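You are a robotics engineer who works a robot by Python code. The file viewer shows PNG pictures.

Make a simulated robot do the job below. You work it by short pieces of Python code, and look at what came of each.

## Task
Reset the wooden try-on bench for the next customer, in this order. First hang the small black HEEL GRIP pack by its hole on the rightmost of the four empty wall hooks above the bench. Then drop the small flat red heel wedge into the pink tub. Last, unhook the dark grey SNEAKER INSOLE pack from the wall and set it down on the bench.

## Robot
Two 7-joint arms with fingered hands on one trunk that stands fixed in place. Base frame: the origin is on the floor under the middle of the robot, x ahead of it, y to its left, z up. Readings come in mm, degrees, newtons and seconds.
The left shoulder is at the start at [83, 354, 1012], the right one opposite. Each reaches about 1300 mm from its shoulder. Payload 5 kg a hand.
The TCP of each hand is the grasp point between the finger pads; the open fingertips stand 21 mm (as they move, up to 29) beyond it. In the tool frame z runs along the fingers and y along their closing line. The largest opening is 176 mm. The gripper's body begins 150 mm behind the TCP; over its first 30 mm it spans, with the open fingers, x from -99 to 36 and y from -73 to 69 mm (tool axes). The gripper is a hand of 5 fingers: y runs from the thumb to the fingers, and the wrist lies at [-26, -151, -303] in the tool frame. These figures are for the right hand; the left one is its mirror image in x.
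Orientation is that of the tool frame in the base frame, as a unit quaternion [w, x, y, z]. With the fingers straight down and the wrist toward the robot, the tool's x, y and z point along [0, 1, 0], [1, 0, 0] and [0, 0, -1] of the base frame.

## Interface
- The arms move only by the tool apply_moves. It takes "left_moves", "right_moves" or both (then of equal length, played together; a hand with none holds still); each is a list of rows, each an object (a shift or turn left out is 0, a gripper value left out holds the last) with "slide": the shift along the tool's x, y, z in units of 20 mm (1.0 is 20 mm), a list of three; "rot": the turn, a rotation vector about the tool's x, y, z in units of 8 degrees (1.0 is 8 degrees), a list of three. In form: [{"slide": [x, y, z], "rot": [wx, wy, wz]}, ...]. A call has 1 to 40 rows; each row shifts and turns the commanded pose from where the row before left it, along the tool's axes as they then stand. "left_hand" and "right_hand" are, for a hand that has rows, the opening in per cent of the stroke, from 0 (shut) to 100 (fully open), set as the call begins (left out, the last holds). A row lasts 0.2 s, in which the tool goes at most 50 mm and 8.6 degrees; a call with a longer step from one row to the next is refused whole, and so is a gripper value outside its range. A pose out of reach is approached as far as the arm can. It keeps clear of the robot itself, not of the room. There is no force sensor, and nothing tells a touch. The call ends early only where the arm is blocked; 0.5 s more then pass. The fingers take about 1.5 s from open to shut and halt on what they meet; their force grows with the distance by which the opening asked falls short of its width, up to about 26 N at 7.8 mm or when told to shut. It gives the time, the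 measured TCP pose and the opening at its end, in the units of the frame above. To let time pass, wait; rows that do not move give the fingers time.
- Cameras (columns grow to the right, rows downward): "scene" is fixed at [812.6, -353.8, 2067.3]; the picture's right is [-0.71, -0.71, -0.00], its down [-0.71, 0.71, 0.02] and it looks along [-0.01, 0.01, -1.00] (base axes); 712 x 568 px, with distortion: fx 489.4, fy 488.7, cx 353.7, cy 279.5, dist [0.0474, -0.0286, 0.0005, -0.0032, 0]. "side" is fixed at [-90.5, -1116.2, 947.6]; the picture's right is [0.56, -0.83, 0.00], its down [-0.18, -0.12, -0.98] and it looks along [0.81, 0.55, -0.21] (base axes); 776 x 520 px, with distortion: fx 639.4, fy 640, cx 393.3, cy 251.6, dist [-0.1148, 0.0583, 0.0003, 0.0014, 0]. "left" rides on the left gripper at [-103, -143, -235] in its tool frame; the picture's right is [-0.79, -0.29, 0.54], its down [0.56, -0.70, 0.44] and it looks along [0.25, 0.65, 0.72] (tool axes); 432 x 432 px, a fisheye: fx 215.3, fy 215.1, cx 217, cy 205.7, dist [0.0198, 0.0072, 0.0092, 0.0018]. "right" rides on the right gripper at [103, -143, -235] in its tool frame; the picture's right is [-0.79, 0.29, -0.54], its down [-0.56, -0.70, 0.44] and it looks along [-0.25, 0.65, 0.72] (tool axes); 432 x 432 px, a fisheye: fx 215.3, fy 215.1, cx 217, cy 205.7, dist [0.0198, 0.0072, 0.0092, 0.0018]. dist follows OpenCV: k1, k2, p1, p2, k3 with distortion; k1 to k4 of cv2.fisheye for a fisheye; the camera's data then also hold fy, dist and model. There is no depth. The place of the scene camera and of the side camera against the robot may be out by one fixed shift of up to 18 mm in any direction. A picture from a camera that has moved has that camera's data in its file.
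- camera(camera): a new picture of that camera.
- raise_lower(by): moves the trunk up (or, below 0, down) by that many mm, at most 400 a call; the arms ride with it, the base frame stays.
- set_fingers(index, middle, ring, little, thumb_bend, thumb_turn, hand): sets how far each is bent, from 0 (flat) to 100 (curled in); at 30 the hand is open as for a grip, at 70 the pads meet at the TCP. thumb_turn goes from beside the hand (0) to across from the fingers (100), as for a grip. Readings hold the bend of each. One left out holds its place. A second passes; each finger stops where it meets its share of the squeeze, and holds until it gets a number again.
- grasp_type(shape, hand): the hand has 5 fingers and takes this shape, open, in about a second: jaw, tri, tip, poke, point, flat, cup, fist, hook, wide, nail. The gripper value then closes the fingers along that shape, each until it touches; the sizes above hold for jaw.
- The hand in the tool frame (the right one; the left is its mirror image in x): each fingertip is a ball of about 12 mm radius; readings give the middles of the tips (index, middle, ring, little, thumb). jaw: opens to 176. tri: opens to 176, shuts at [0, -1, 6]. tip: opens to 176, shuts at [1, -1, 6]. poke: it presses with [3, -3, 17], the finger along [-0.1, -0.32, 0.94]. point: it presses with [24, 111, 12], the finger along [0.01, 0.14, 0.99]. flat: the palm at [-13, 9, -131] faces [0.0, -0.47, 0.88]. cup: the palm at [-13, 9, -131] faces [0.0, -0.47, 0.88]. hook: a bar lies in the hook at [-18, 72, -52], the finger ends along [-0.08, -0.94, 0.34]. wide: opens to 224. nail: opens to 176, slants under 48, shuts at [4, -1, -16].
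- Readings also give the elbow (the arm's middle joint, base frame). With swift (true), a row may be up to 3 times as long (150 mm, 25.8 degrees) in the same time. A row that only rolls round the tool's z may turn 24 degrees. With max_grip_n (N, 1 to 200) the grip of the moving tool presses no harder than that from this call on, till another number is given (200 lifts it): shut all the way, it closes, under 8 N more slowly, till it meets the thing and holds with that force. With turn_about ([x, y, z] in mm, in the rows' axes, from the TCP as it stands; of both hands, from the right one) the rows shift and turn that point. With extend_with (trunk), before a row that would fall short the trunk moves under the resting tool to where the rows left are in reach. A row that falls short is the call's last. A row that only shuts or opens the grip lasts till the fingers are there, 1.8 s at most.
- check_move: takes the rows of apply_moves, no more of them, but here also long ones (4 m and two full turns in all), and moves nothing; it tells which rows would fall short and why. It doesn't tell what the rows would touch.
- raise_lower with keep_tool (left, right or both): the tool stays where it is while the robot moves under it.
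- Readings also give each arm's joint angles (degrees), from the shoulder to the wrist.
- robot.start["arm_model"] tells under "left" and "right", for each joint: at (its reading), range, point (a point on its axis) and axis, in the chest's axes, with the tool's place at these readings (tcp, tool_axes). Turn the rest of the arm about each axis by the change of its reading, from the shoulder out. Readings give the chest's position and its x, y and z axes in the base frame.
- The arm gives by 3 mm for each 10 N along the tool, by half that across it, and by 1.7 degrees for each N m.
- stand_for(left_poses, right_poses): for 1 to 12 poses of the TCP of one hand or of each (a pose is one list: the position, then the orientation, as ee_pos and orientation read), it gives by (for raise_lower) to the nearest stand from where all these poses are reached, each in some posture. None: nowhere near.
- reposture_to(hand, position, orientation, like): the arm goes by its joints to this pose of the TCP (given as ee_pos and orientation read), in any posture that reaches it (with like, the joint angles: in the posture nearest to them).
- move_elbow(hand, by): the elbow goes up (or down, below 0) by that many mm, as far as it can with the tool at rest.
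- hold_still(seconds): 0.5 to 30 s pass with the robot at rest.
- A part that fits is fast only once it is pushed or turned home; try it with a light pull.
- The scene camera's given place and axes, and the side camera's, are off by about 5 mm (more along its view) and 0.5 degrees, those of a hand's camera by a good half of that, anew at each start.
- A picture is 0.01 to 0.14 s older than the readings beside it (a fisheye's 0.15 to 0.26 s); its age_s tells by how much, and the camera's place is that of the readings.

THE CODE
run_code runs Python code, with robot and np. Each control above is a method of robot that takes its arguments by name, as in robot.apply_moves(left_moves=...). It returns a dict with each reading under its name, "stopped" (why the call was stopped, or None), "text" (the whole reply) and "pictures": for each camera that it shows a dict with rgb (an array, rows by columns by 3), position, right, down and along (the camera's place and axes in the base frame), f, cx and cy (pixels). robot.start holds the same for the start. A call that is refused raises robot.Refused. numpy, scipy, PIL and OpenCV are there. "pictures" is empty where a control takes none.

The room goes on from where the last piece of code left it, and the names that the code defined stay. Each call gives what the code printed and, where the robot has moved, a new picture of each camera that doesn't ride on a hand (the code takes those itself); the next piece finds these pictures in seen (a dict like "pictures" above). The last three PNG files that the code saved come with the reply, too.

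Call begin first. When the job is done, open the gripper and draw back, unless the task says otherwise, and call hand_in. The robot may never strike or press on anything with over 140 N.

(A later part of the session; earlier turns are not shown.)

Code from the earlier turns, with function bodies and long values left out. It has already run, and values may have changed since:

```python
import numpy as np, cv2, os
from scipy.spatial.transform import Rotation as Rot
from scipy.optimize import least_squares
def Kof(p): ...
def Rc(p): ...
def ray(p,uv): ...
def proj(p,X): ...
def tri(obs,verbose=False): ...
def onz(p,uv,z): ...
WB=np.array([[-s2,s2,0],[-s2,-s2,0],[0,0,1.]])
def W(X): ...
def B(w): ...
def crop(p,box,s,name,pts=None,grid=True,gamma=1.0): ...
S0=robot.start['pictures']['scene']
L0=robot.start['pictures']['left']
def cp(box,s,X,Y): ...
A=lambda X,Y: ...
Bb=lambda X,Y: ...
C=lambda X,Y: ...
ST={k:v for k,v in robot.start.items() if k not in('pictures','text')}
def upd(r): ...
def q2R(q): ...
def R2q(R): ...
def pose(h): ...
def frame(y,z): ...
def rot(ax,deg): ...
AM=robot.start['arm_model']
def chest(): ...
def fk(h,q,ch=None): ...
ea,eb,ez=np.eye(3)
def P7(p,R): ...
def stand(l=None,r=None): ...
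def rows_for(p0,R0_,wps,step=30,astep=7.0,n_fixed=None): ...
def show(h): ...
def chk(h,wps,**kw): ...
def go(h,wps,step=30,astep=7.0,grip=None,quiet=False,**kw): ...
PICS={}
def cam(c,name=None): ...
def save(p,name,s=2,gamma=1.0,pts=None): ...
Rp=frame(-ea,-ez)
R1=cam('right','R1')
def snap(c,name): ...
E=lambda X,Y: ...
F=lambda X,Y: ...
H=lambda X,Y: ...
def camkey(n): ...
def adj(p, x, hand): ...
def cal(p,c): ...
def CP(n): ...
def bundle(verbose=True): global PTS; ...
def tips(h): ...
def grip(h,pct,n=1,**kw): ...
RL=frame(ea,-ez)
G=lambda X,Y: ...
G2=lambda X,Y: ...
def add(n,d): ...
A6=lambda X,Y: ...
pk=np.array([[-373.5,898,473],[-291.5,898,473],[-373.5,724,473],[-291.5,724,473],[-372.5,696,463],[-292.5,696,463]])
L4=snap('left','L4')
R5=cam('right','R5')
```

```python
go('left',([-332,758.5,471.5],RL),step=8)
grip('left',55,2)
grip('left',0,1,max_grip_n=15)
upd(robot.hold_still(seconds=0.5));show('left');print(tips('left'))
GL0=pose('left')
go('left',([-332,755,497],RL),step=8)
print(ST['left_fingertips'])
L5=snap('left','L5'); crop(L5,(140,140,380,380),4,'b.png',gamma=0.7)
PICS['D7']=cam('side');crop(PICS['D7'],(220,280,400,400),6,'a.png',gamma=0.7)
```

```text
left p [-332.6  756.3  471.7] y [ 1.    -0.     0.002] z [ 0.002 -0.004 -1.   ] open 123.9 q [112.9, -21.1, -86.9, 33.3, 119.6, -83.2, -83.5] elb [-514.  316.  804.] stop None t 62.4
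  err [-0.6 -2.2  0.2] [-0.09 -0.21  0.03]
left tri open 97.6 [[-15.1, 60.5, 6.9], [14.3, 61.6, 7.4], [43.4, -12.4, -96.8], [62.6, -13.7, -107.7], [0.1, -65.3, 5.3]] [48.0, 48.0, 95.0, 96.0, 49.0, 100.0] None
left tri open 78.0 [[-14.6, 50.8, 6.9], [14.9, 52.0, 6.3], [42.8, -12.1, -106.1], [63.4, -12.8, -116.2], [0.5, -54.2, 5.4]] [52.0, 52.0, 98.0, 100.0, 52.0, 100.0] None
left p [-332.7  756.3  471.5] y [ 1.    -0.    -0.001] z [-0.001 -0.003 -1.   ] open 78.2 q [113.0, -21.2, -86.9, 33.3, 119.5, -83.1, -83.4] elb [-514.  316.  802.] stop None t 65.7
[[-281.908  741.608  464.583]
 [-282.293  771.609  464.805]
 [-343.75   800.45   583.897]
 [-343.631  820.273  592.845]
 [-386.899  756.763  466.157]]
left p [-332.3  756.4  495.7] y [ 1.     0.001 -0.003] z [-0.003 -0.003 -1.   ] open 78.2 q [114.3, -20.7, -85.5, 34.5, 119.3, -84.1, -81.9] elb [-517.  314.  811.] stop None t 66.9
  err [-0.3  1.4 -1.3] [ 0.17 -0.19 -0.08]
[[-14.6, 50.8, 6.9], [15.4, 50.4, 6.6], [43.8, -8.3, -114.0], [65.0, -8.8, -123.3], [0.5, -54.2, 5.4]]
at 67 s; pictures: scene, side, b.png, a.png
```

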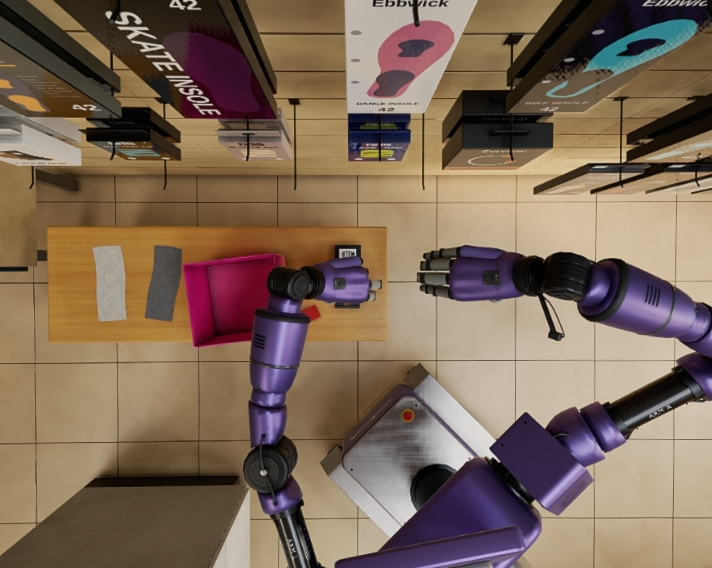

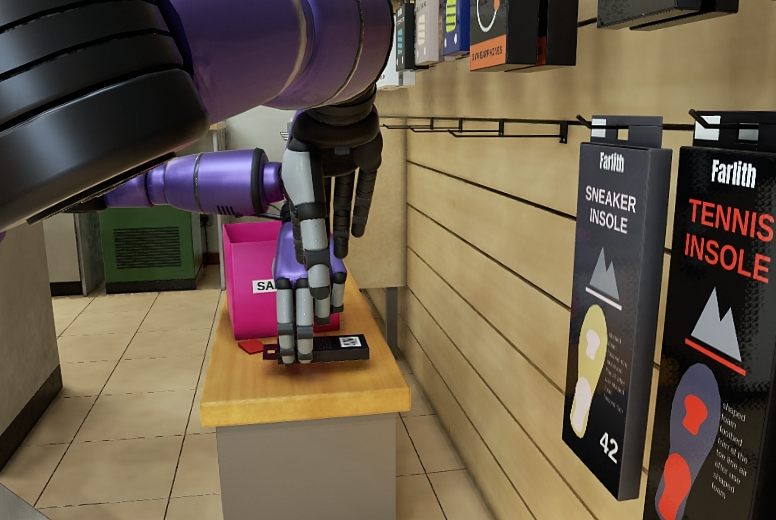

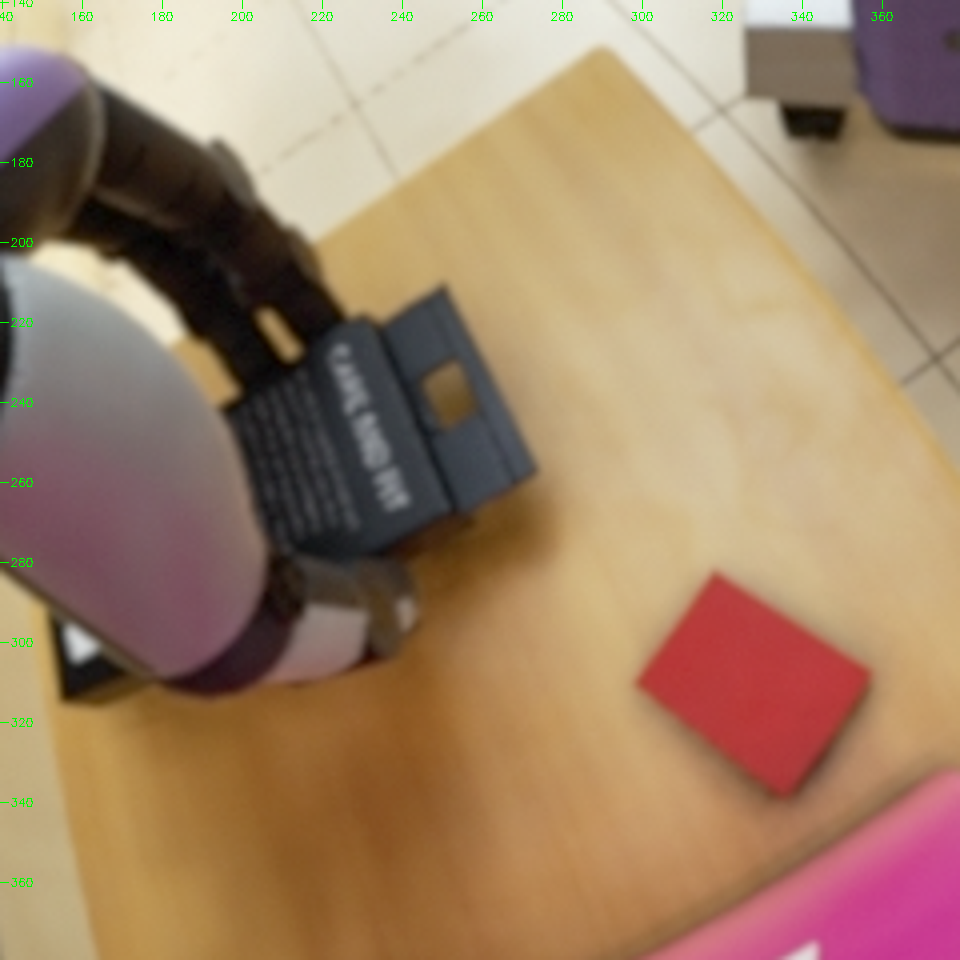

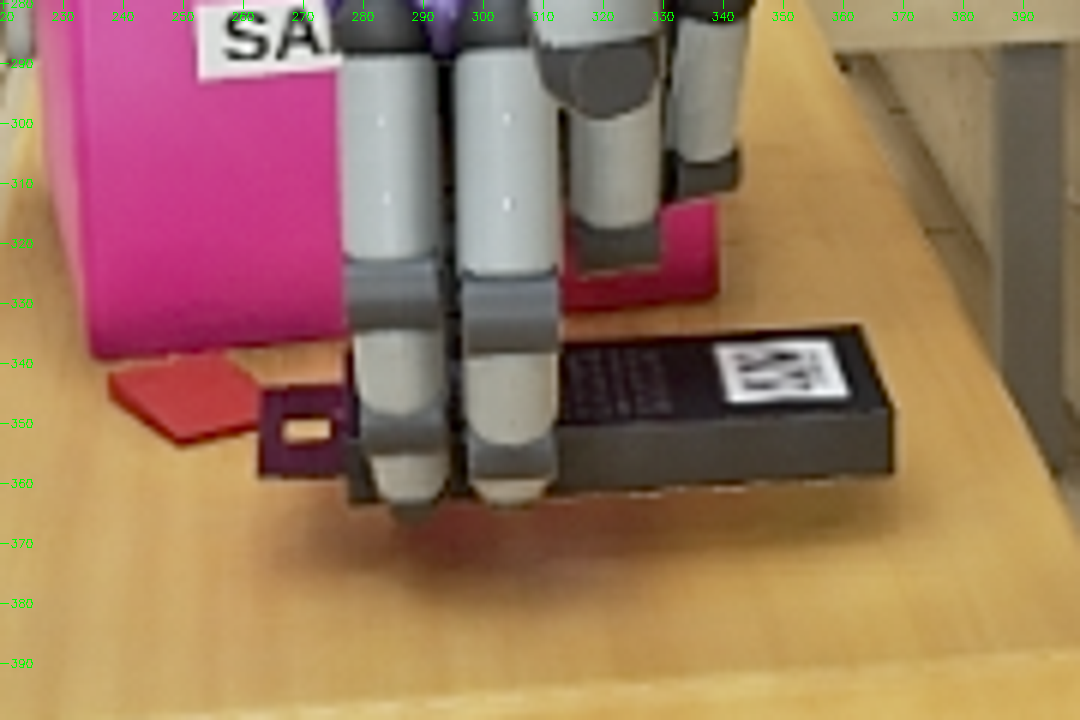

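```python
go('left',[([-325,740,560],RL),([-310,700,740],RL)],step=20)
th=np.radians(35);m=np.array([np.cos(th),np.sin(th),0]);yy=np.array([-np.sin(th),np.cos(th),0])
RLh=frame(yy,m);RRh=frame(yy,-m);print(RLh,RRh)
pLh=np.array([-280,700,810.])
chk('left',[(pLh,RLh)])
pRpre=pLh+[0,0,-72]+170*m
chk('right',[(pRpre,RRh),(pRpre-154*m,RRh)])
```

```text
left p [-311.5  698.7  738.6] y [ 1.    -0.001  0.002] z [ 0.002  0.01  -1.   ] open 78.3 q [130.8, -12.6, -81.6, 51.1, 130.3, -87.3, -67.1] elb [-575.  274.  952.] stop None t 70.8
  err [-1.5 -1.3 -1.4] [-0.14  0.55  0.03]
[[ 0.    -0.574  0.819]
 [ 0.     0.819  0.574]
 [-1.     0.     0.   ]] [[ 0.    -0.574 -0.819]
 [-0.     0.819 -0.574]
 [ 1.     0.    -0.   ]]
21 every row is in reach
left fingertips at the last pose, as now bent (base frame): [[741.0, -313.0, 828.0], [741.0, -313.0, 797.0], [703.0, -184.0, 769.0], [704.0, -175.0, 748.0], [638.0, -293.0, 813.0]]
21 right hand would fall short: row 20, 21 (row 20: joint 3, 5 at its end (1 is at the shoulder); short by 8.0 mm and 0.0 degrees; another posture of the arm reaches the last pose; with extend_with the robot looks for a place from which the rows are in reach)
right fingertips at the last pose, as now bent (base frame): [[790.0, -323.0, 751.0], [792.0, -322.0, 721.0], [791.0, -329.0, 692.0], [782.0, -360.0, 665.0], [592.0, -290.0, 739.0]]
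at 71 s; pictures: scene, side
```

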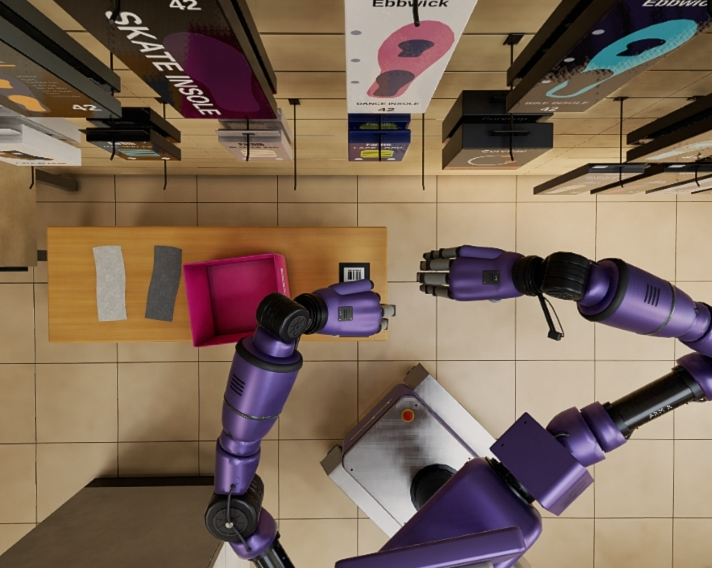

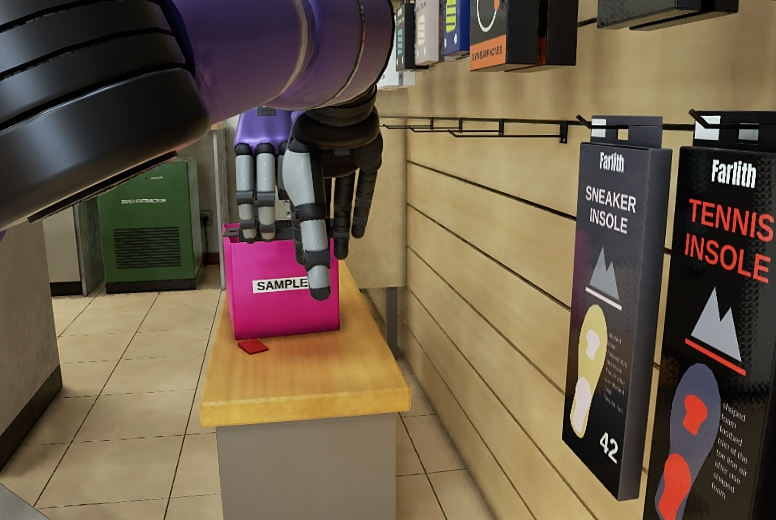

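```python
def ik(h,p,R,q0,ch=None,wq=0.02,elb=None):
    lo,hi=np.array(AM[h]['range']).T; lo=lo-2;hi=hi+2
    def f(q):
        P,Q,pts=fk(h,q,ch)
        r=[P-p,np.degrees(Rot.from_matrix(R.T@Q).as_rotvec())*5,(q-q0)*wq]
        if elb is not None: r.append([(pts[3][2]-elb)*0.05])
        return np.concatenate(r)
    s=least_squares(f,np.clip(q0,lo+.1,hi-.1),bounds=(lo,hi))
    return s.x,np.linalg.norm(s.fun[:6])
def postures(h,p,R,elbs=(650,800,950,1100),ch=None):
    for e in elbs:
        found=[]
        for q5,q6,q7 in[(0,60,0),(0,-60,0),(120,-60,0),(-120,60,0),(120,60,0),(-120,-60,0),(-60,60,120),(60,60,-120),(120,-60,120),(-120,-60,-120)]:
            q,err=ik(h,np.array(p,float),R,np.array([70,60,-40,100,q5,q6,q7.__float__()]),ch,wq=0.001,elb=e)
            if err<1 and not any(np.abs(q-x).max()<8 for x in found):
                found.append(q);print('  elb',fk(h,q,ch)[2][3].round(),'q',q.round())
Rhang=frame(ea,eb)
print('pre');postures('right',pRpre,RRh)
print('handover');postures('right',pRpre-154*m,RRh)
print('hang');postures('right',[-148,1030,790],Rhang)
```

```text
pre
  elb [579. 595. 741.] q [ 148.  111. -129.  124.   -9.   27.  174.]
  elb [560. 573. 650.] q [-13.  60.  41. 124. 144. -32.  18.]
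  elb [579. 613. 813.] q [ 125.  107. -112.  124. -166.  -27.  -27.]
  elb [560. 573. 650.] q [ 167.  120. -139.  124.  -36.   32. -162.]
  elb [560. 573. 650.] q [ 167.  120. -139.  124.  144.  -32.   18.]
  elb [580. 610. 800.] q [ 130.  108. -116.  124.    9.   27.  157.]
  elb [578. 591. 728.] q [-29.  67.  49. 124. 166. -27.  -2.]
  elb [579. 613. 814.] q [ 124.  107. -112.  124. -166.  -27.  -27.]
  elb [574. 585. 702.] q [ 158.  115. -134.  124.  -22.   28. -174.]
  elb [578. 591. 728.] q [ 151.  113. -131.  124.  166.  -27.   -2.]
  elb [538. 651. 950.] q [ 62. 108. -63. 124.  49.  38. 122.]
  elb [538. 651. 950.] q [  62.  108.  -63.  124. -131.  -38.  -58.]
  elb [ 397.  700. 1100.] q [ 17. 125. -38. 124.  73.  62. 105.]
  elb [ 397.  700. 1100.] q [  17.  125.  -38.  124. -107.  -62.  -75.]
handover
  elb [519. 686. 781.] q [ 161.   98. -149.  134.   54.    8.  111.]
  elb [511. 644. 650.] q [  5.  66.  16. 134. 111. -13.  49.]
  elb [519. 686. 781.] q [ 161.   98. -149.  134. -126.   -8.  -70.]
  elb [516. 692. 800.] q [ 151.   96. -140.  134.   63.   10.  102.]
  elb [521. 670. 727.] q [ -4.  76.  19. 134. 166.  -5.  -4.]
  elb [516. 691. 800.] q [ 151.   96. -140.  134. -117.  -10.  -78.]
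  elb [462. 727. 950.] q [ 19. 105. -19. 134.  86.  30.  86.]
  elb [462. 727. 950.] q [ 19. 105. -19. 134. -94. -30. -94.]
  elb [ 318.  742. 1100.] q [  2. 129. -17. 134.  95.  57.  86.]
  elb [ 318.  742. 1100.] q [  2. 129. -17. 134. -85. -57. -94.]
hang
  elb [-178.  392.  470.] q [ 59. -25.  13. 112.  77.  64. -49.]
  elb [ 73. 694. 491.] q [  65.   24.  -27.  112.  -68. -117.  135.]
  elb [ 73. 694. 491.] q [ 65.  24. -27. 112. 112. 117. -45.]
  elb [-178.  392.  471.] q [ 59. -25.  13. 112.  77.  64. -49.]
  elb [ 73. 695. 491.] q [  65.   24.  -27.  112.  -68. -117.  135.]
  elb [ 73. 695. 491.] q [ 65.  24. -27. 112. 112. 117. -45.]
  elb [ 73. 695. 491.] q [  65.   24.  -27.  112.  -68. -117.  135.]
  elb [ 73. 695. 491.] q [ 65.  24. -27. 112. 112. 117. -45.]
at 71 s; pictures: none, as the robot has not moved
```

```python
CH0=(np.array(robot.start['chest position']),np.array(robot.start['chest axes']).T)
CHlow=chest()
def fkJ(h,q,ch):
    m_=AM[h];cp_,cR=ch
    R=np.eye(3);t=np.zeros(3);pts=[];ax=[]
    for i in range(7):
        p=np.array(m_['point'][i]);a=np.array(m_['axis'][i]);pts.append(R@p+t);ax.append(R@a)
        th=np.radians(q[i]-m_['at'][i]);K=np.array([[0,-a[2],a[1]],[a[2],0,-a[0]],[-a[1],a[0],0]])
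        Ri=np.eye(3)+np.sin(th)*K+(1-np.cos(th))*K@K
        t=R@(p-Ri@p)+t;R=R@Ri
    M=WB.T@cR;o=W(cp_)
    tcp=M@(R@np.array(m_['tcp'])+t)+o;TR=M@R@np.array(m_['tool_axes']).T
    pts=np.array(pts)@M.T+o;ax=np.array(ax)@M.T
    J=np.vstack([np.cross(ax,tcp-pts).T,ax.T*300])
    return tcp,TR,pts,J
def ik2(h,p,R,q,ch):
    q=np.array(q,float)
    for it in range(60):
        P,Q,pts,J=fkJ(h,q,ch)
        e=np.r_[p-P,Rot.from_matrix(R@Q.T).as_rotvec()*300]
        if np.linalg.norm(e)<0.3: return (q+180)%360-180,pts
        dq=J.T@np.linalg.solve(J@J.T+25*np.eye(6),e)
        q+=np.degrees(dq*min(1,0.5/np.abs(dq).max()))
    return None,None
rng=np.random.default_rng(0)
def scan(h,p,R,ch,n=120,show_n=8):
    lo,hi=np.array(AM[h]['range']).T;sol=[]
    for i in range(n):
        q,pts=ik2(h,np.array(p,float),R,rng.uniform(lo,hi),ch)
        if q is None:continue
        mg=np.minimum(q-lo,hi-q).min()
        if mg>0: sol.append((mg,q,pts[3]))
    sol.sort(key=lambda s:-s[0]);out=[]
    for s in sol:
        if not any(np.abs(s[1]-o[1]).max()<30 for o in out): out.append(s)
    for s in out[:show_n]:print('   margin %.0f'%s[0],'elb',s[2].round(),'q',s[1].round())
for nm,ch in(('low',CHlow),('start',CH0)):
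    for lab,R_,p_ in(('thumb-left',frame(ea,eb),[-148,1050,790]),('thumb-right',frame(-ea,eb),[-148,1050,790]),('side',frame(eb,-ea),[-130,1050,790])):
        print(nm,lab);scan('right',p_,R_,ch,show_n=6)
```

```text
low thumb-left
   margin 22 elb [-53. 542. 430.] q [ 59.  -1.  -4. 110.  94.  88. -51.]
   margin 21 elb [-59. 535. 430.] q [ 58.  -2.  -3. 110. -87. -87. 129.]
low thumb-right
   margin 8 elb [447. 725. 692.] q [ 37.  72.  -5. 136.   2. -56. -20.]
   margin 8 elb [180. 606. 413.] q [ 45.  22.  17. 136.  16. -66. -81.]
   margin 8 elb [461. 741. 875.] q [ -8.  95.  30. 136.  -6. -57.   9.]
   margin 8 elb [464. 741. 846.] q [-43.  93.  67. 136.  -5. -57.   4.]
   margin 8 elb [-87. 505. 433.] q [  59.   -9.   33.  136.   16.  -77. -118.]
   margin 8 elb [465. 739. 818.] q [ 76.  86. -51. 136.  -3. -57.  -0.]
low side
   margin 26 elb [548. 633. 722.] q [-15.  71.  44. 118.  33.  -9. 135.]
   margin 26 elb [501. 618. 600.] q [  9.  58.  34. 118.  65. -23.  92.]
   margin 26 elb [556. 647. 821.] q [ 125.  102. -106.  118.  -44.  -11. -140.]
   margin 26 elb [190. 601. 411.] q [ 44.  21.  42. 118.  61. -67.  62.]
   margin 26 elb [508. 671. 986.] q [  46.  110.  -43.  118.  -67.  -30. -104.]
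   margin 26 elb [544. 657. 894.] q [  82.  103.  -70.  118.  -62.  -19. -117.]
start thumb-left
   margin 23 elb [ 42. 501. 573.] q [ 39.   4.  -8.  95.  97.  92. -29.]
   margin 19 elb [ 62. 525. 578.] q [ 40.   8. -12.  95. -79. -96. 152.]
start thumb-right
   margin 20 elb [408. 591. 659.] q [ 16.  45.  -3. 124. -11. -41. -36.]
   margin 20 elb [176. 432. 526.] q [ 22.   7.  19. 124.  17. -44. -98.]
   margin 20 elb [461. 688. 827.] q [ 28.  69. -28. 124. -24. -50.  -1.]
   margin 20 elb [ 355.  772. 1114.] q [-41. 116.  20. 124. -28. -69.  43.]
   margin 20 elb [446. 735. 945.] q [ 73.  78. -82. 124. -28. -57.  18.]
   margin 20 elb [429. 750. 994.] q [ 104.   77. -116.  124.  -29.  -61.   25.]
start side
   margin 38 elb [537. 622. 828.] q [  -4.   68.    7.  106.  -81.   -7. -122.]
   margin 38 elb [524. 599. 775.] q [ -2.  61.  11. 106.  34.  -1. 117.]
   margin 38 elb [409. 529. 618.] q [ 10.  37.  24. 106.  79. -28.  53.]
   margin 38 elb [519. 687. 985.] q [  29.   89.  -44.  106.  -78.  -30. -109.]
   margin 38 elb [ 472.  720. 1067.] q [-24. 102.  -1. 106. 107.  42.  76.]
   margin 38 elb [517. 689. 990.] q [  76.   89.  -92.  106.  -78.  -30. -109.]
at 71 s; pictures: none, as the robot has not moved
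```

```python
r=upd(robot.raise_lower(by=190));show('left');show('right');print(ST['chest position'],ST['chest axes'])
go('right',([-40,770,720],Rp))
r=upd(robot.move_elbow(hand='right',by=-250));show('right')
chk('left',[(pLh,RLh)])
chk('right',[(pRpre,RRh),(pRpre-154*m,RRh)])
```

```text
left p [-311.2  698.1  928.8] y [ 1.    -0.003  0.011] z [ 0.011  0.005 -1.   ] open 77.6 q [109.5, -22.0, -57.2, 32.6, 103.9, -102.0, -72.7] elb [-468.  273. 1093.] stop None t 73.7
right p [-19.2 779.2 916.9] y [-1.     0.003 -0.004] z [ 0.004  0.002 -1.   ] open 176.0 q [59.3, 98.9, -23.5, 122.4, 117.2, -69.0, -15.9] elb [ 561.  641. 1097.] stop None t 73.7
[74.2, 0.0, 1031.9] [[0.9684, 0.0, -0.2493], [0.0, 1.0, 0.0003], [0.2493, -0.0003, 0.9684]]
right p [-40.4 769.7 719. ] y [-1.     0.     0.002] z [-0.002  0.004 -1.   ] open 176.0 q [49.1, 100.3, -40.6, 128.5, 104.2, -44.7, -18.3] elb [ 556.  648. 1098.] stop None t 76.2
  err [-0.4 -0.3 -1. ] [-0.09 -0.21  0.03]
right p [-40.7 771.8 718. ] y [-1.    -0.001  0.004] z [-0.004 -0.002 -1.   ] open 176.0 q [165.0, 101.9, -145.7, 128.1, 93.9, -64.0, -15.3] elb [553. 643. 947.] stop None t 83.1
21 every row is in reach
left fingertips at the last pose, as now bent (base frame): [[742.0, -312.0, 827.0], [743.0, -312.0, 796.0], [704.0, -182.0, 767.0], [705.0, -173.0, 746.0], [639.0, -292.0, 811.0]]
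21 right hand would fall short: row 11, 12, 13, 14, 15, 16, 17, 18, 19, 20, 21 (row 11: joint 3, 5 at its end (1 is at the shoulder); short by 7.0 mm and 6.0 degrees; another posture of the arm reaches the last pose; with extend_with the robot looks for a place from which the rows are in reach)
right fingertips at the last pose, as now bent (base frame): [[787.0, -322.0, 751.0], [789.0, -321.0, 721.0], [787.0, -328.0, 692.0], [779.0, -359.0, 665.0], [589.0, -289.0, 740.0]]
at 83 s; pictures: scene, side
```

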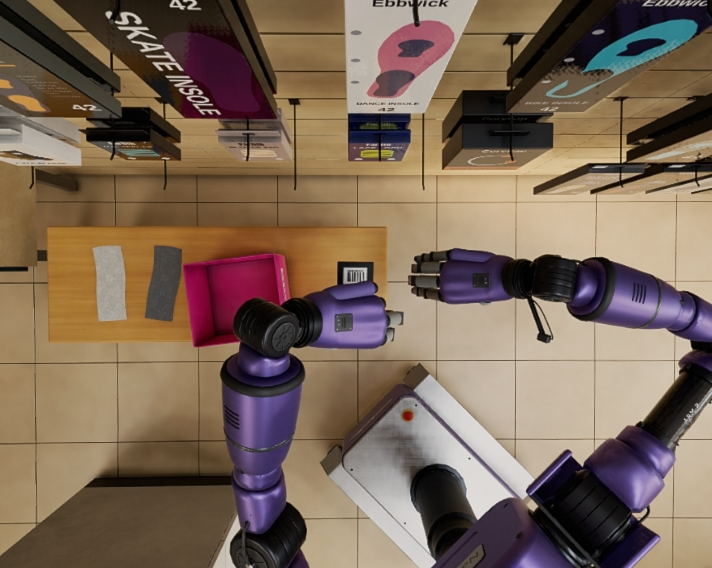

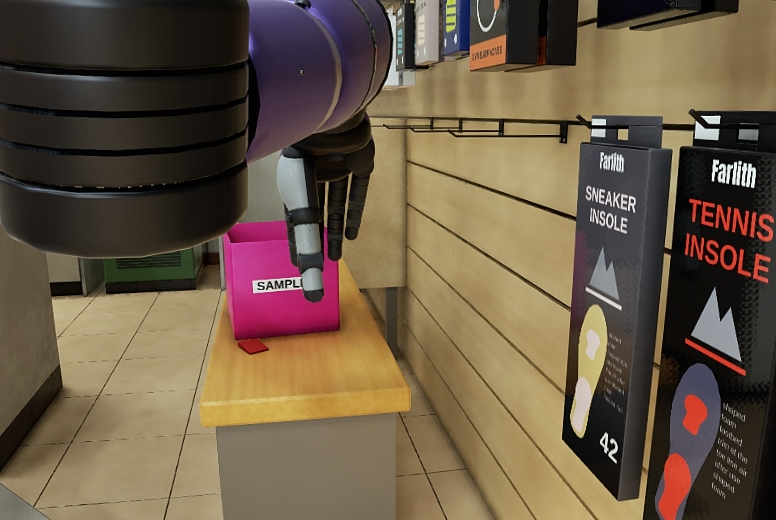

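```python
go('left',[(pLh-100*m+[0,-30,90],RLh)])
r=upd(robot.move_elbow(hand='right',by=150));show('right')
chk('right',[([-200,800,640],Rp)])
```

```text
STOPPED stopped in row 16 (left hand): the arm was blocked; the commanded pose is now the measured one
left p [-340.8  644.2  913.5] y [0.07  0.898 0.434] z [ 0.901  0.13  -0.414] open 77.6 q [80.1, 19.1, -64.4, 88.5, 128.7, -38.5, -6.0] elb [-718.   31.  853.] stop stopped in row 16 (left hand): the arm was blocked; the commanded pose is now the measured one t 86.5
  err [21.1 31.5 13.5] [31.9  17.04 33.29]
right p [-41.4 773.8 716.9] y [-1.    -0.004  0.003] z [-0.003 -0.003 -1.   ] open 176.0 q [104.8, 95.9, -92.2, 127.8, 99.1, -53.0, -16.9] elb [ 558.  649. 1032.] stop stopped (left hand): the arm was blocked; the commanded pose is now the measured one t 91.1
6 every row is in reach
right fingertips at the last pose, as now bent (base frame): [[769.0, -344.0, 639.0], [790.0, -365.0, 638.0], [811.0, -385.0, 645.0], [828.0, -406.0, 677.0], [635.0, -494.0, 640.0]]
at 91 s; pictures: scene, side
```

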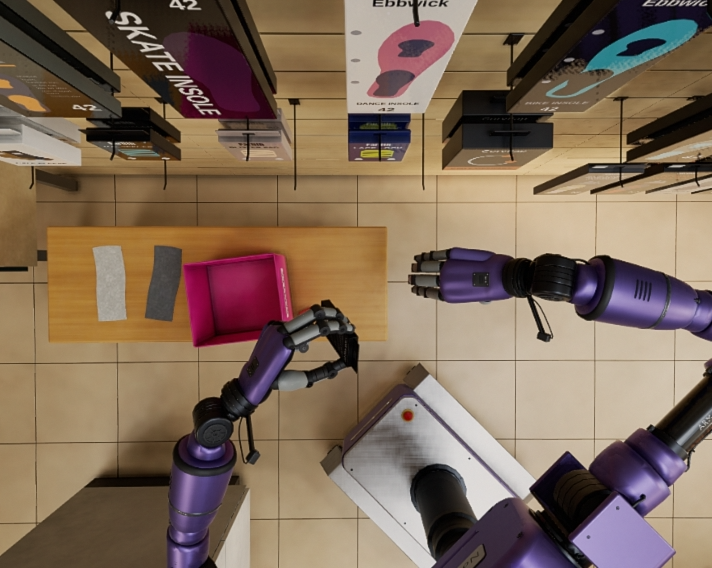

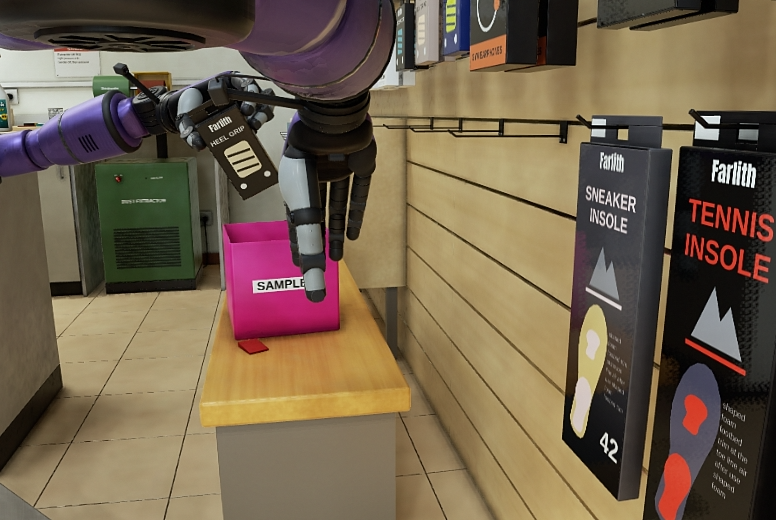

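```python
print(r['text'])
crop(S0,(60,440,320,568),5,'a.png',gamma=0.8)
crop(R1,(0,0,170,140),6,'b.png',gamma=0.8)
crop(L0,(30,290,260,432),5,'c.png',gamma=0.8)
print(fk('left',ST['left_joint angles'])[2])
```

```text
clock: 91.1
left_ee_pos: [695.9, -215.6, 915.3]
left_orientation: [0.359, 0.819, 0.183, -0.408]
left_opening: 77.6
left_shape: tri
left_bend: [52.0, 52.0, 100.0, 100.0, 52.0, 100.0]
left_fingertips: [[-16.3, 50.0, 7.4], [15.5, 50.7, 6.8], [43.8, -8.3, -114.0], [65.0, -8.8, -123.3], [0.5, -54.2, 5.4]]
left_joint angles: [79.1, 19.1, -63.9, 88.8, 128.2, -38.0, -6.0]
left_elbow: [525.5, 488.3, 849.4]
right_ee_pos: [576.4, -517.9, 716.9]
right_orientation: [-0.001, 0.381, 0.925, 0.002]
right_opening: 176.0
right_shape: jaw
right_bend: [30.0, 30.0, 30.0, 30.0, 30.0, 97.0]
right_fingertips: [[10.9, 99.9, 6.0], [-19.1, 99.5, 6.8], [-48.7, 101.1, -0.5], [-74.7, 98.0, -32.3], [0.1, -101.8, 3.9]]
right_joint angles: [104.8, 95.9, -92.2, 127.8, 99.1, -53.0, -16.9]
right_elbow: [64.2, -854.0, 1032.5]
right hand out of reach, approached as far as the arm can: row 1
trunk travel left (down, up): [-196.0, 605.0]
chest position: [73.5, -1.5, 1036.7]
chest axes: [[0.9698, 0.0002, -0.2437], [0.0002, 1.0, 0.0018], [0.2437, -0.0018, 0.9698]]
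stopped (left hand): the arm was blocked; the commanded pose is now the measured one
[[-244.17  -133.433 1033.515]
 [-304.784 -194.017 1033.667]
 [-430.825 -137.424  975.758]
 [-714.278   28.315  851.   ]
 [-706.273  177.914  876.646]
 [-622.935  467.741  961.653]
 [-581.341  503.685  958.222]]
at 91 s; pictures: a.png, b.png, c.png
```

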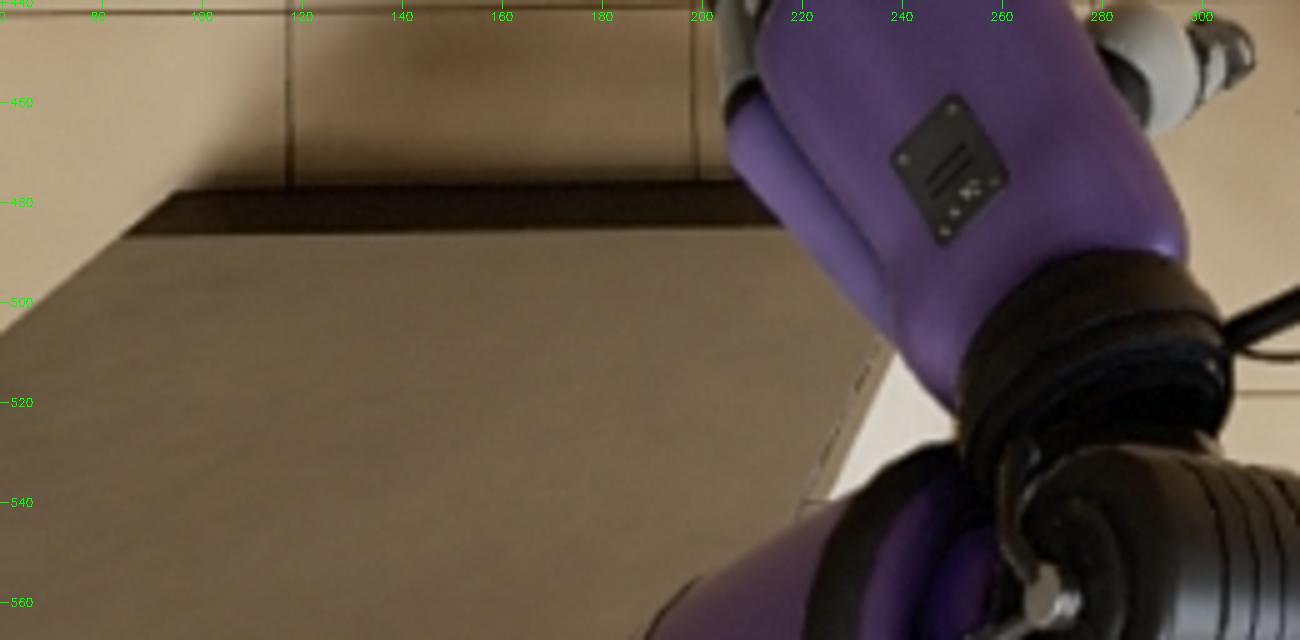

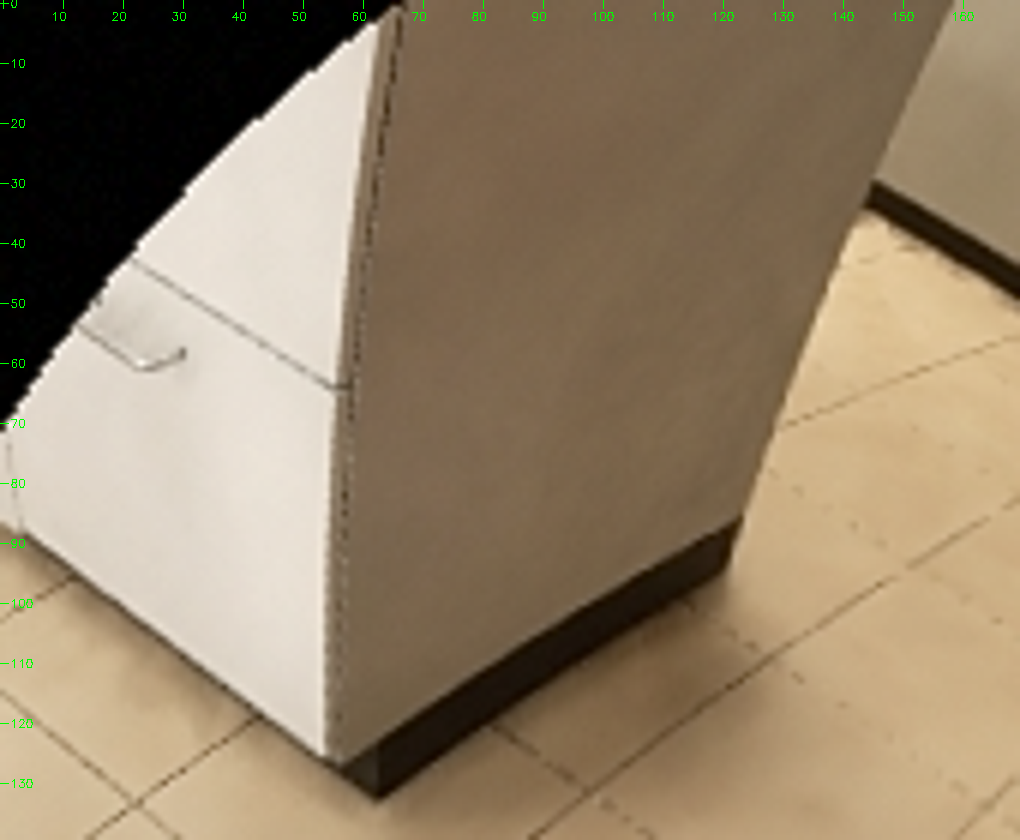

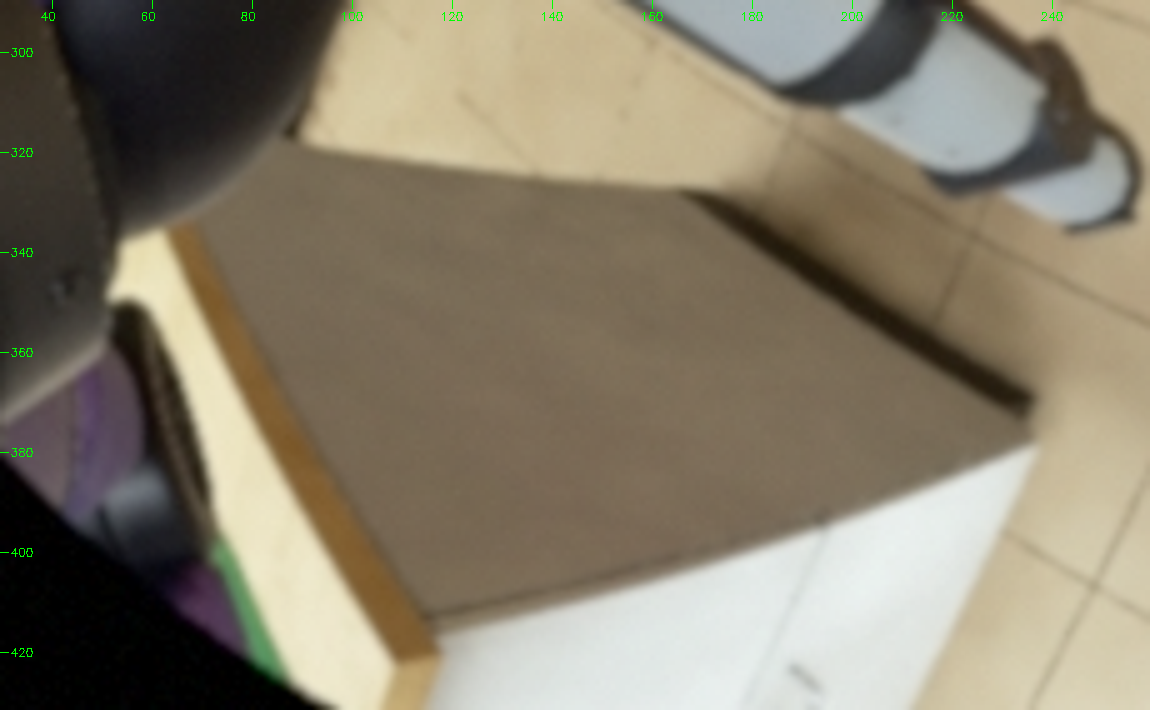

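```python
Xb=W(tri([(CP('R1'),cp((0,0),6,325,755)),(CP('L0'),cp((30,290),5,1037,440))],True));print('bottom corner',Xb)
d=W(ray(CP('L0'),cp((30,290),5,395,660)));o=W(CP('L0')['position'])
for z in(880,900,920,940):print(o+d*(z-o[2])/d[2])
p,R=pose('left')
Rback=R@Rot.from_rotvec(Rot.from_matrix(R.T@RL).as_rotvec()*0.25).as_matrix()
go('left',[(p+[20,50,8],Rback)],step=15,astep=5)
print(ST['chest position'],ST['chest axes'])
```

```text
res [[0.1, 0.0], [0.0, 0.1]]
bottom corner [-736.909  -53.093  111.71 ]
[-728.131  -68.565  880.   ]
[-705.978  -39.266  900.   ]
[-683.825   -9.966  920.   ]
[-661.672   19.333  940.   ]
left p [-320.5  692.6  925.7] y [0.428 0.763 0.484] z [ 0.773 -0.032 -0.633] open 77.6 q [88.5, 4.0, -62.0, 64.9, 129.3, -61.9, -25.5] elb [-652.  149.  924.] stop None t 92.6
  err [-0.9 -1.9  2.4] [ 0.71 -0.53  0.46]
[73.2, 0.1, 1037.5] [[0.9699, -0.0002, -0.2434], [0.0002, 1.0, -0.0002], [0.2434, 0.0002, 0.9699]]
at 93 s; pictures: scene, side
```

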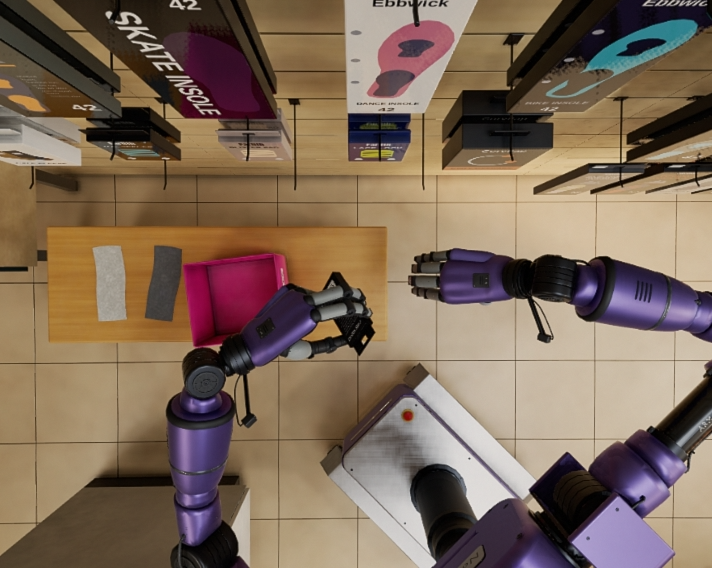

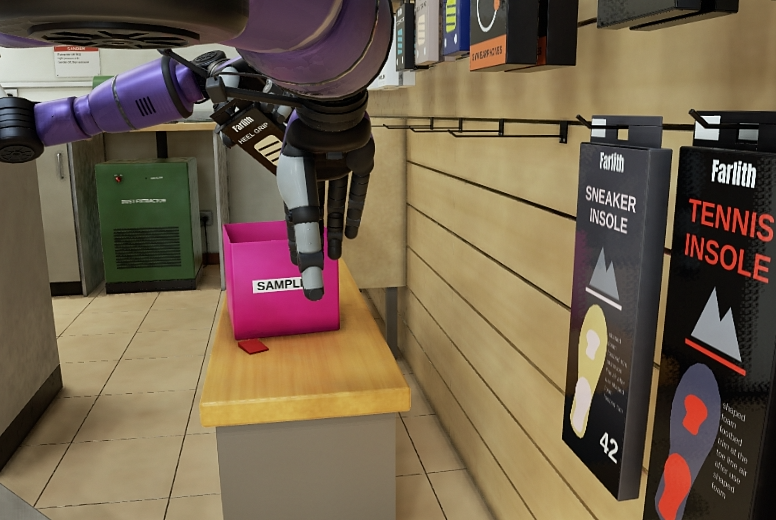

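```python
BOX=dict(counter=([-2000,-2000,0],[-710,-42,902]),bench=([-1330,580,0],[-198,962,451]),tub=([-797,600,450],[-515,868,671]),
 wall=([-3000,1203,0],[3000,1400,3000]),upper=([-3000,995,1010],[3000,1300,2500]),insoles=([225,1000,580],[1200,1300,950]),
 hook4=([-153,1003,893],[-143,1210,917]),hook3=([-454,1003,893],[-444,1210,917]),sidecam=([820,690,900],[900,760,990]))
def dbox(P,b):
    lo,hi=np.array(b[0]),np.array(b[1]);return np.linalg.norm(np.maximum(0,np.maximum(lo-P,P-hi)),axis=-1)
def armspheres(h,sh,el,p,R):
    sx=1 if h=='right' else -1
    wr=p+R@np.array([-26*sx,-151,-303])
    S=[(sh+(el-sh)*t,60) for t in np.linspace(.3,1,6)]+[(el,88)]+[(el+(wr-el)*t,66) for t in np.linspace(0,.85,7)]+[(wr,60)]
    S+=[(p+R@np.array([-26*sx,-100,-235]),50),(p+R@np.array([-28*sx,-50,-180]),70),(p+R@np.array([-28*sx,0,-150]),70),(p+R@np.array([103*sx,-143,-235]),25)]
    return S
def clear(h,el=None,p=None,R=None):
    if p is None:p,R=pose(h)
    if el is None: el=W(ST[h+'_elbow'])
    sh=fk(h,ST[h+'_joint angles'])[2][1]
    S=armspheres(h,sh,el,p,R);P=np.array([s[0] for s in S]);r=np.array([s[1] for s in S])
    return {k:float((dbox(P,b)-r).min()) for k,b in BOX.items()}
def sgo(h,wps,step=25,astep=6.0,chunk=3,margin=45,**kw):
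    """move in short pieces; stop when the arm's clearance is small and shrinking"""
    if isinstance(wps,tuple): wps=[wps]
    p,R=pose(h);wps=[(a,R if b is None else b) for a,b in wps]
    rows=rows_for(p,R,wps,step,astep);c0=clear(h)
    t=robot.check_move(**{h+'_moves':rows[:40]})['text']
    if not t.startswith('every'): print('NOT RUN',t);return False
    for i in range(0,len(rows),chunk):
        r=upd(robot.apply_moves(**{h+'_moves':rows[i:i+chunk]},**kw));c=clear(h)
        if r['stopped'] or 'out of reach' in r['text']: print('STOPPED',r['text'][-300:]);show(h);return False
        bad={k:round(v) for k,v in c.items() if v<c0[k]-1 and v-(c0[k]-v)*1.3<margin}
        if bad and i+chunk<len(rows): print('GUARD at row',i+chunk,'of',len(rows),bad);show(h);return False
        c0=c
    show(h);p,R=pose(h);print('  err',(p-np.array(wps[-1][0])).round(1),np.degrees(Rot.from_matrix(wps[-1][1].T@R).as_rotvec()).round(2),'near',{k:round(v) for k,v in c.items() if v<150})
    return True
print(clear('left'));print(clear('right'))
th=np.radians(12);m=np.array([np.cos(th),np.sin(th),0]);yy=np.array([-np.sin(th),np.cos(th),0])
RLh=frame(yy,m);RRh=frame(yy,-m);pLh=np.array([-290,760,860.])
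print('L');scan('left',pLh,RLh,chest())
print('R');scan('right',pLh+[0,0,-72]+16*m,RRh,chest())
print('Rpre');scan('right',pLh+[0,0,-72]+130*m,RRh,chest())
```

```text
{'counter': 113.04856255829182, 'bench': 477.5295200412868, 'tub': 258.18668135265193, 'wall': 417.4883387665575, 'upper': 209.5586723181699, 'insoles': 664.1456697825845, 'hook4': 352.10347837975115, 'hook3': 230.28576875202054, 'sidecam': 1199.7218385487076}
{'counter': 1005.6602065670083, 'bench': 378.4010498001905, 'tub': 444.807352101388, 'wall': 332.7889842205193, 'upper': 136.19952231703462, 'insoles': 174.73070981435387, 'hook4': 158.48378002088117, 'hook3': 382.18236090981253, 'sidecam': 178.36153560996604}
L
   margin 32 elb [-683.  126.  968.] q [  97.    9. -105.   74.   37.   25.  138.]
   margin 30 elb [-680.  135.  996.] q [ 100.    7. -111.   74. -131.  -28.  -49.]
   margin 29 elb [-627.   96.  784.] q [ 71.   6. -65.  74. 127. -30.  18.]
   margin 23 elb [-657.  160. 1060.] q [ 109.    3. -124.   74.   69.   37.  121.]
   margin 21 elb [-543.  104.  710.] q [  60.   -2.  -44.   74.  -81.   44. -151.]
   margin 16 elb [-496.  114.  690.] q [ 56.  -7. -35.  74.  90. -51.  29.]
   margin 13 elb [-680.  110.  904.] q [ 88.  10. -91.  74.   7.  22. 159.]
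   margin 4 elb [-596.  200. 1133.] q [ 118.   -6. -143.   74.  -90.  -51.  -62.]
R
   margin 15 elb [468. 501. 663.] q [ -1.  42.   1. 129.  24. -17. 107.]
   margin 15 elb [382. 409. 581.] q [  1.  24.  10. 129.  53. -29.  68.]
   margin 15 elb [481. 703. 933.] q [  45.   79.  -66.  129.  -58.  -37. -147.]
   margin 15 elb [461. 725. 974.] q [  79.   80. -103.  129.  -59.  -43. -141.]
   margin 15 elb [509. 634. 823.] q [  7.  67. -20. 129. 133.  24.  13.]
   margin 15 elb [378. 406. 579.] q [   1.   23.   10.  129. -126.   30. -113.]
   margin 15 elb [465. 722. 967.] q [ 73.  80. -97. 129. 121.  42.  38.]
   margin 15 elb [ 339.  779. 1111.] q [ -50.  118.   14.  129.  -59.  -64. -126.]
Rpre
   margin 15 elb [577. 493. 770.] q [-21.  53.  16. 129.   9.  -2. 133.]
   margin 15 elb [561. 467. 733.] q [-18.  47.  17. 129.  68.  -7.  71.]
   margin 15 elb [391. 345. 575.] q [ -4.  17.  28. 129.  78. -40.  46.]
   margin 15 elb [ 529.  678. 1045.] q [ 11.  94. -42. 129. 103.  43.  58.]
   margin 15 elb [ 510.  693. 1069.] q [ -10.   98.  -23.  129.  -77.  -48. -120.]
   margin 15 elb [591. 543. 840.] q [ -26.   63.   14.  129.  -75.  -11. -139.]
   margin 15 elb [ 536.  672. 1035.] q [  31.   93.  -60.  129.  -78.  -42. -122.]
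   margin 15 elb [ 313.  764. 1195.] q [-36. 126. -16. 129. 111.  78.  70.]
at 93 s; pictures: none, as the robot has not moved
```

```python
r=upd(robot.move_elbow(hand='right',by=60));show('right')
ok=sgo('right',([-150,740,580],Rp))
print(ST['right_joint angles'])
```

```text
right p [-41.5 772.4 720.3] y [-1.    -0.004  0.004] z [-0.004 -0.002 -1.   ] open 176.0 q [45.0, 100.3, -37.9, 127.9, 104.8, -43.7, -19.4] elb [ 551.  648. 1105.] stop None t 96.7
right p [-150.1  738.7  579.6] y [-1.    -0.006 -0.003] z [ 0.003 -0.003 -1.   ] open 176.0 q [41.0, 75.5, -39.8, 124.9, 74.2, -51.0, -2.6] elb [468. 707. 917.] stop None t 99.8
  err [-0.1 -1.3 -0.4] [ 0.19  0.17 -0.33] near {}
[41.0, 75.5, -39.8, 124.9, 74.2, -51.0, -2.6]
at 100 s; pictures: scene, side
```

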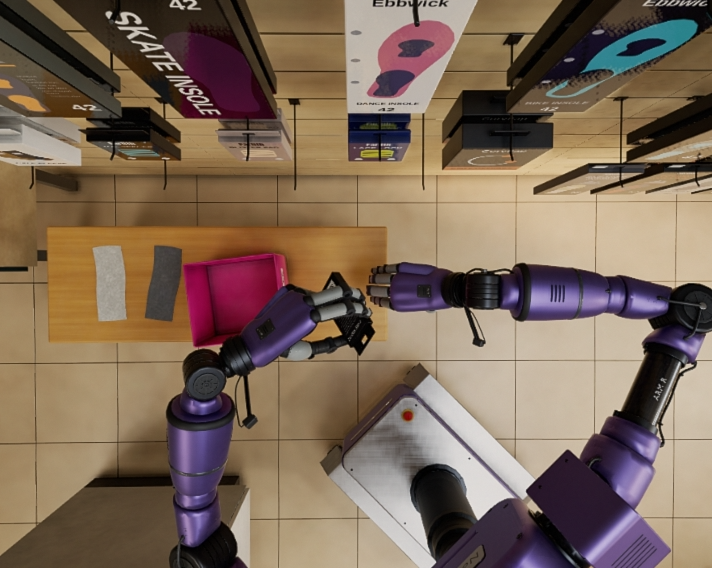

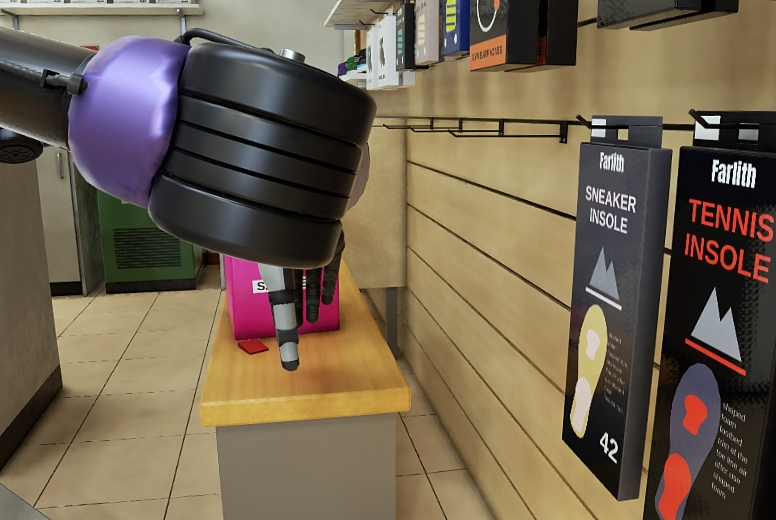

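```python
r=upd(robot.move_elbow(hand='right',by=-230));show('right')
upd(robot.grasp_type(shape='tri',hand='right'));grip('right',72)
pRpre=pLh+[0,0,-72]+140*m
chk('right',[(pRpre,RRh),(pRpre-124*m,RRh),([-148,930,790],Rhang)])
chk('right',[(pRpre,RRh)])
```

```text
right p [-149.7  738.9  579.3] y [-1.    -0.004 -0.   ] z [ 0.     0.004 -1.   ] open 176.0 q [18.7, 45.2, 0.1, 125.2, 63.7, -82.5, -15.7] elb [399. 604. 686.] stop None t 102.4
right tri open 126.0 [[14.3, 75.5, 6.8], [-15.5, 74.3, 6.7], [-44.3, -12.6, -96.6], [-62.9, -13.4, -108.4], [-0.7, -77.4, 4.6]] [41.0, 41.0, 95.0, 96.0, 41.0, 99.0] None
37 right hand would fall short: row 29 (row 29: the arm would meet the robot's body; short by 14.0 mm and 7.0 degrees; another posture of the arm reaches the last pose; with extend_with the robot looks for a place from which the rows are in reach)
right fingertips at the last pose, as now bent (base frame): [[714.0, -612.0, 806.0], [715.0, -611.0, 775.0], [703.0, -475.0, 747.0], [696.0, -467.0, 728.0], [821.0, -502.0, 791.0]]
17 every row is in reach
right fingertips at the last pose, as now bent (base frame): [[734.0, -485.0, 804.0], [733.0, -485.0, 773.0], [603.0, -524.0, 745.0], [596.0, -533.0, 726.0], [605.0, -404.0, 789.0]]
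at 105 s; pictures: scene, side
```

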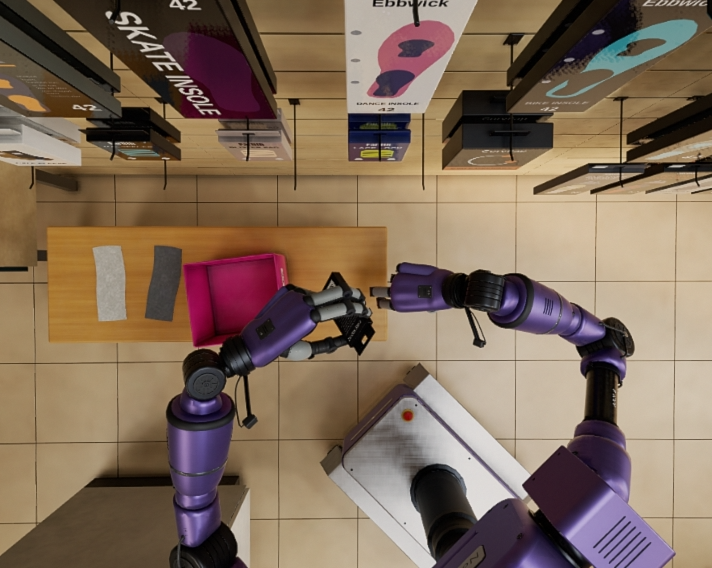

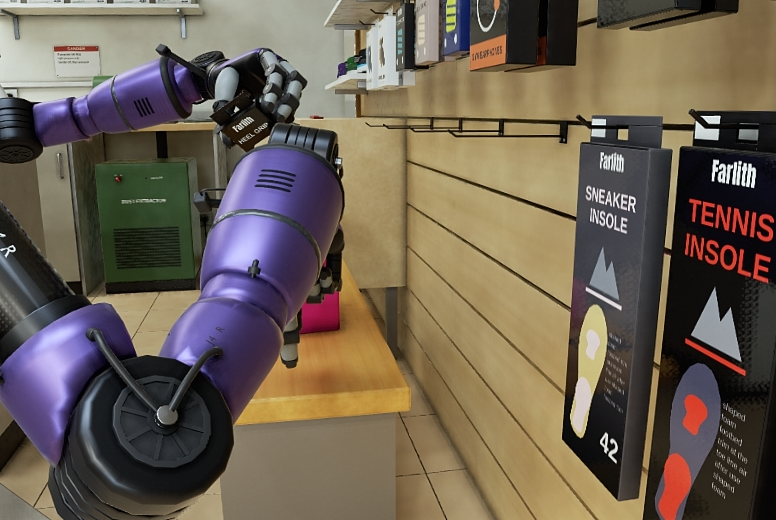

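```python
ok=sgo('right',(pRpre,RRh))
if ok: ok=sgo('left',(pLh,RLh),chunk=2)
if ok:
    R7=snap('right','R7');L7=cam('left','L7');crop(R7,(100,80,340,340),4,'a.png',gamma=0.7);crop(L7,(100,80,340,340),4,'b.png',gamma=0.7)
```

```text
right p [-153.8  788.9  789.7] y [-0.209  0.978  0.005] z [-0.978 -0.209 -0.006] open 126.0 q [-1.8, 11.7, 33.1, 130.0, 78.9, -48.0, 43.1] elb [352. 323. 558.] stop None t 112.5
  err [-0.7 -0.2  1.7] [ 0.05 -0.34 -0.28] near {}
left p [-288.3  759.2  860.6] y [-0.213  0.977 -0.001] z [0.977 0.213 0.001] open 77.9 q [75.1, 8.7, -70.8, 77.6, 135.1, -24.3, 15.1] elb [-650.   88.  810.] stop None t 117.5
  err [ 1.7 -0.8  0.6] [-0.3  -0.07 -0.04] near {'counter': 55, 'tub': 103}
at 118 s; pictures: scene, side, a.png, b.png
```

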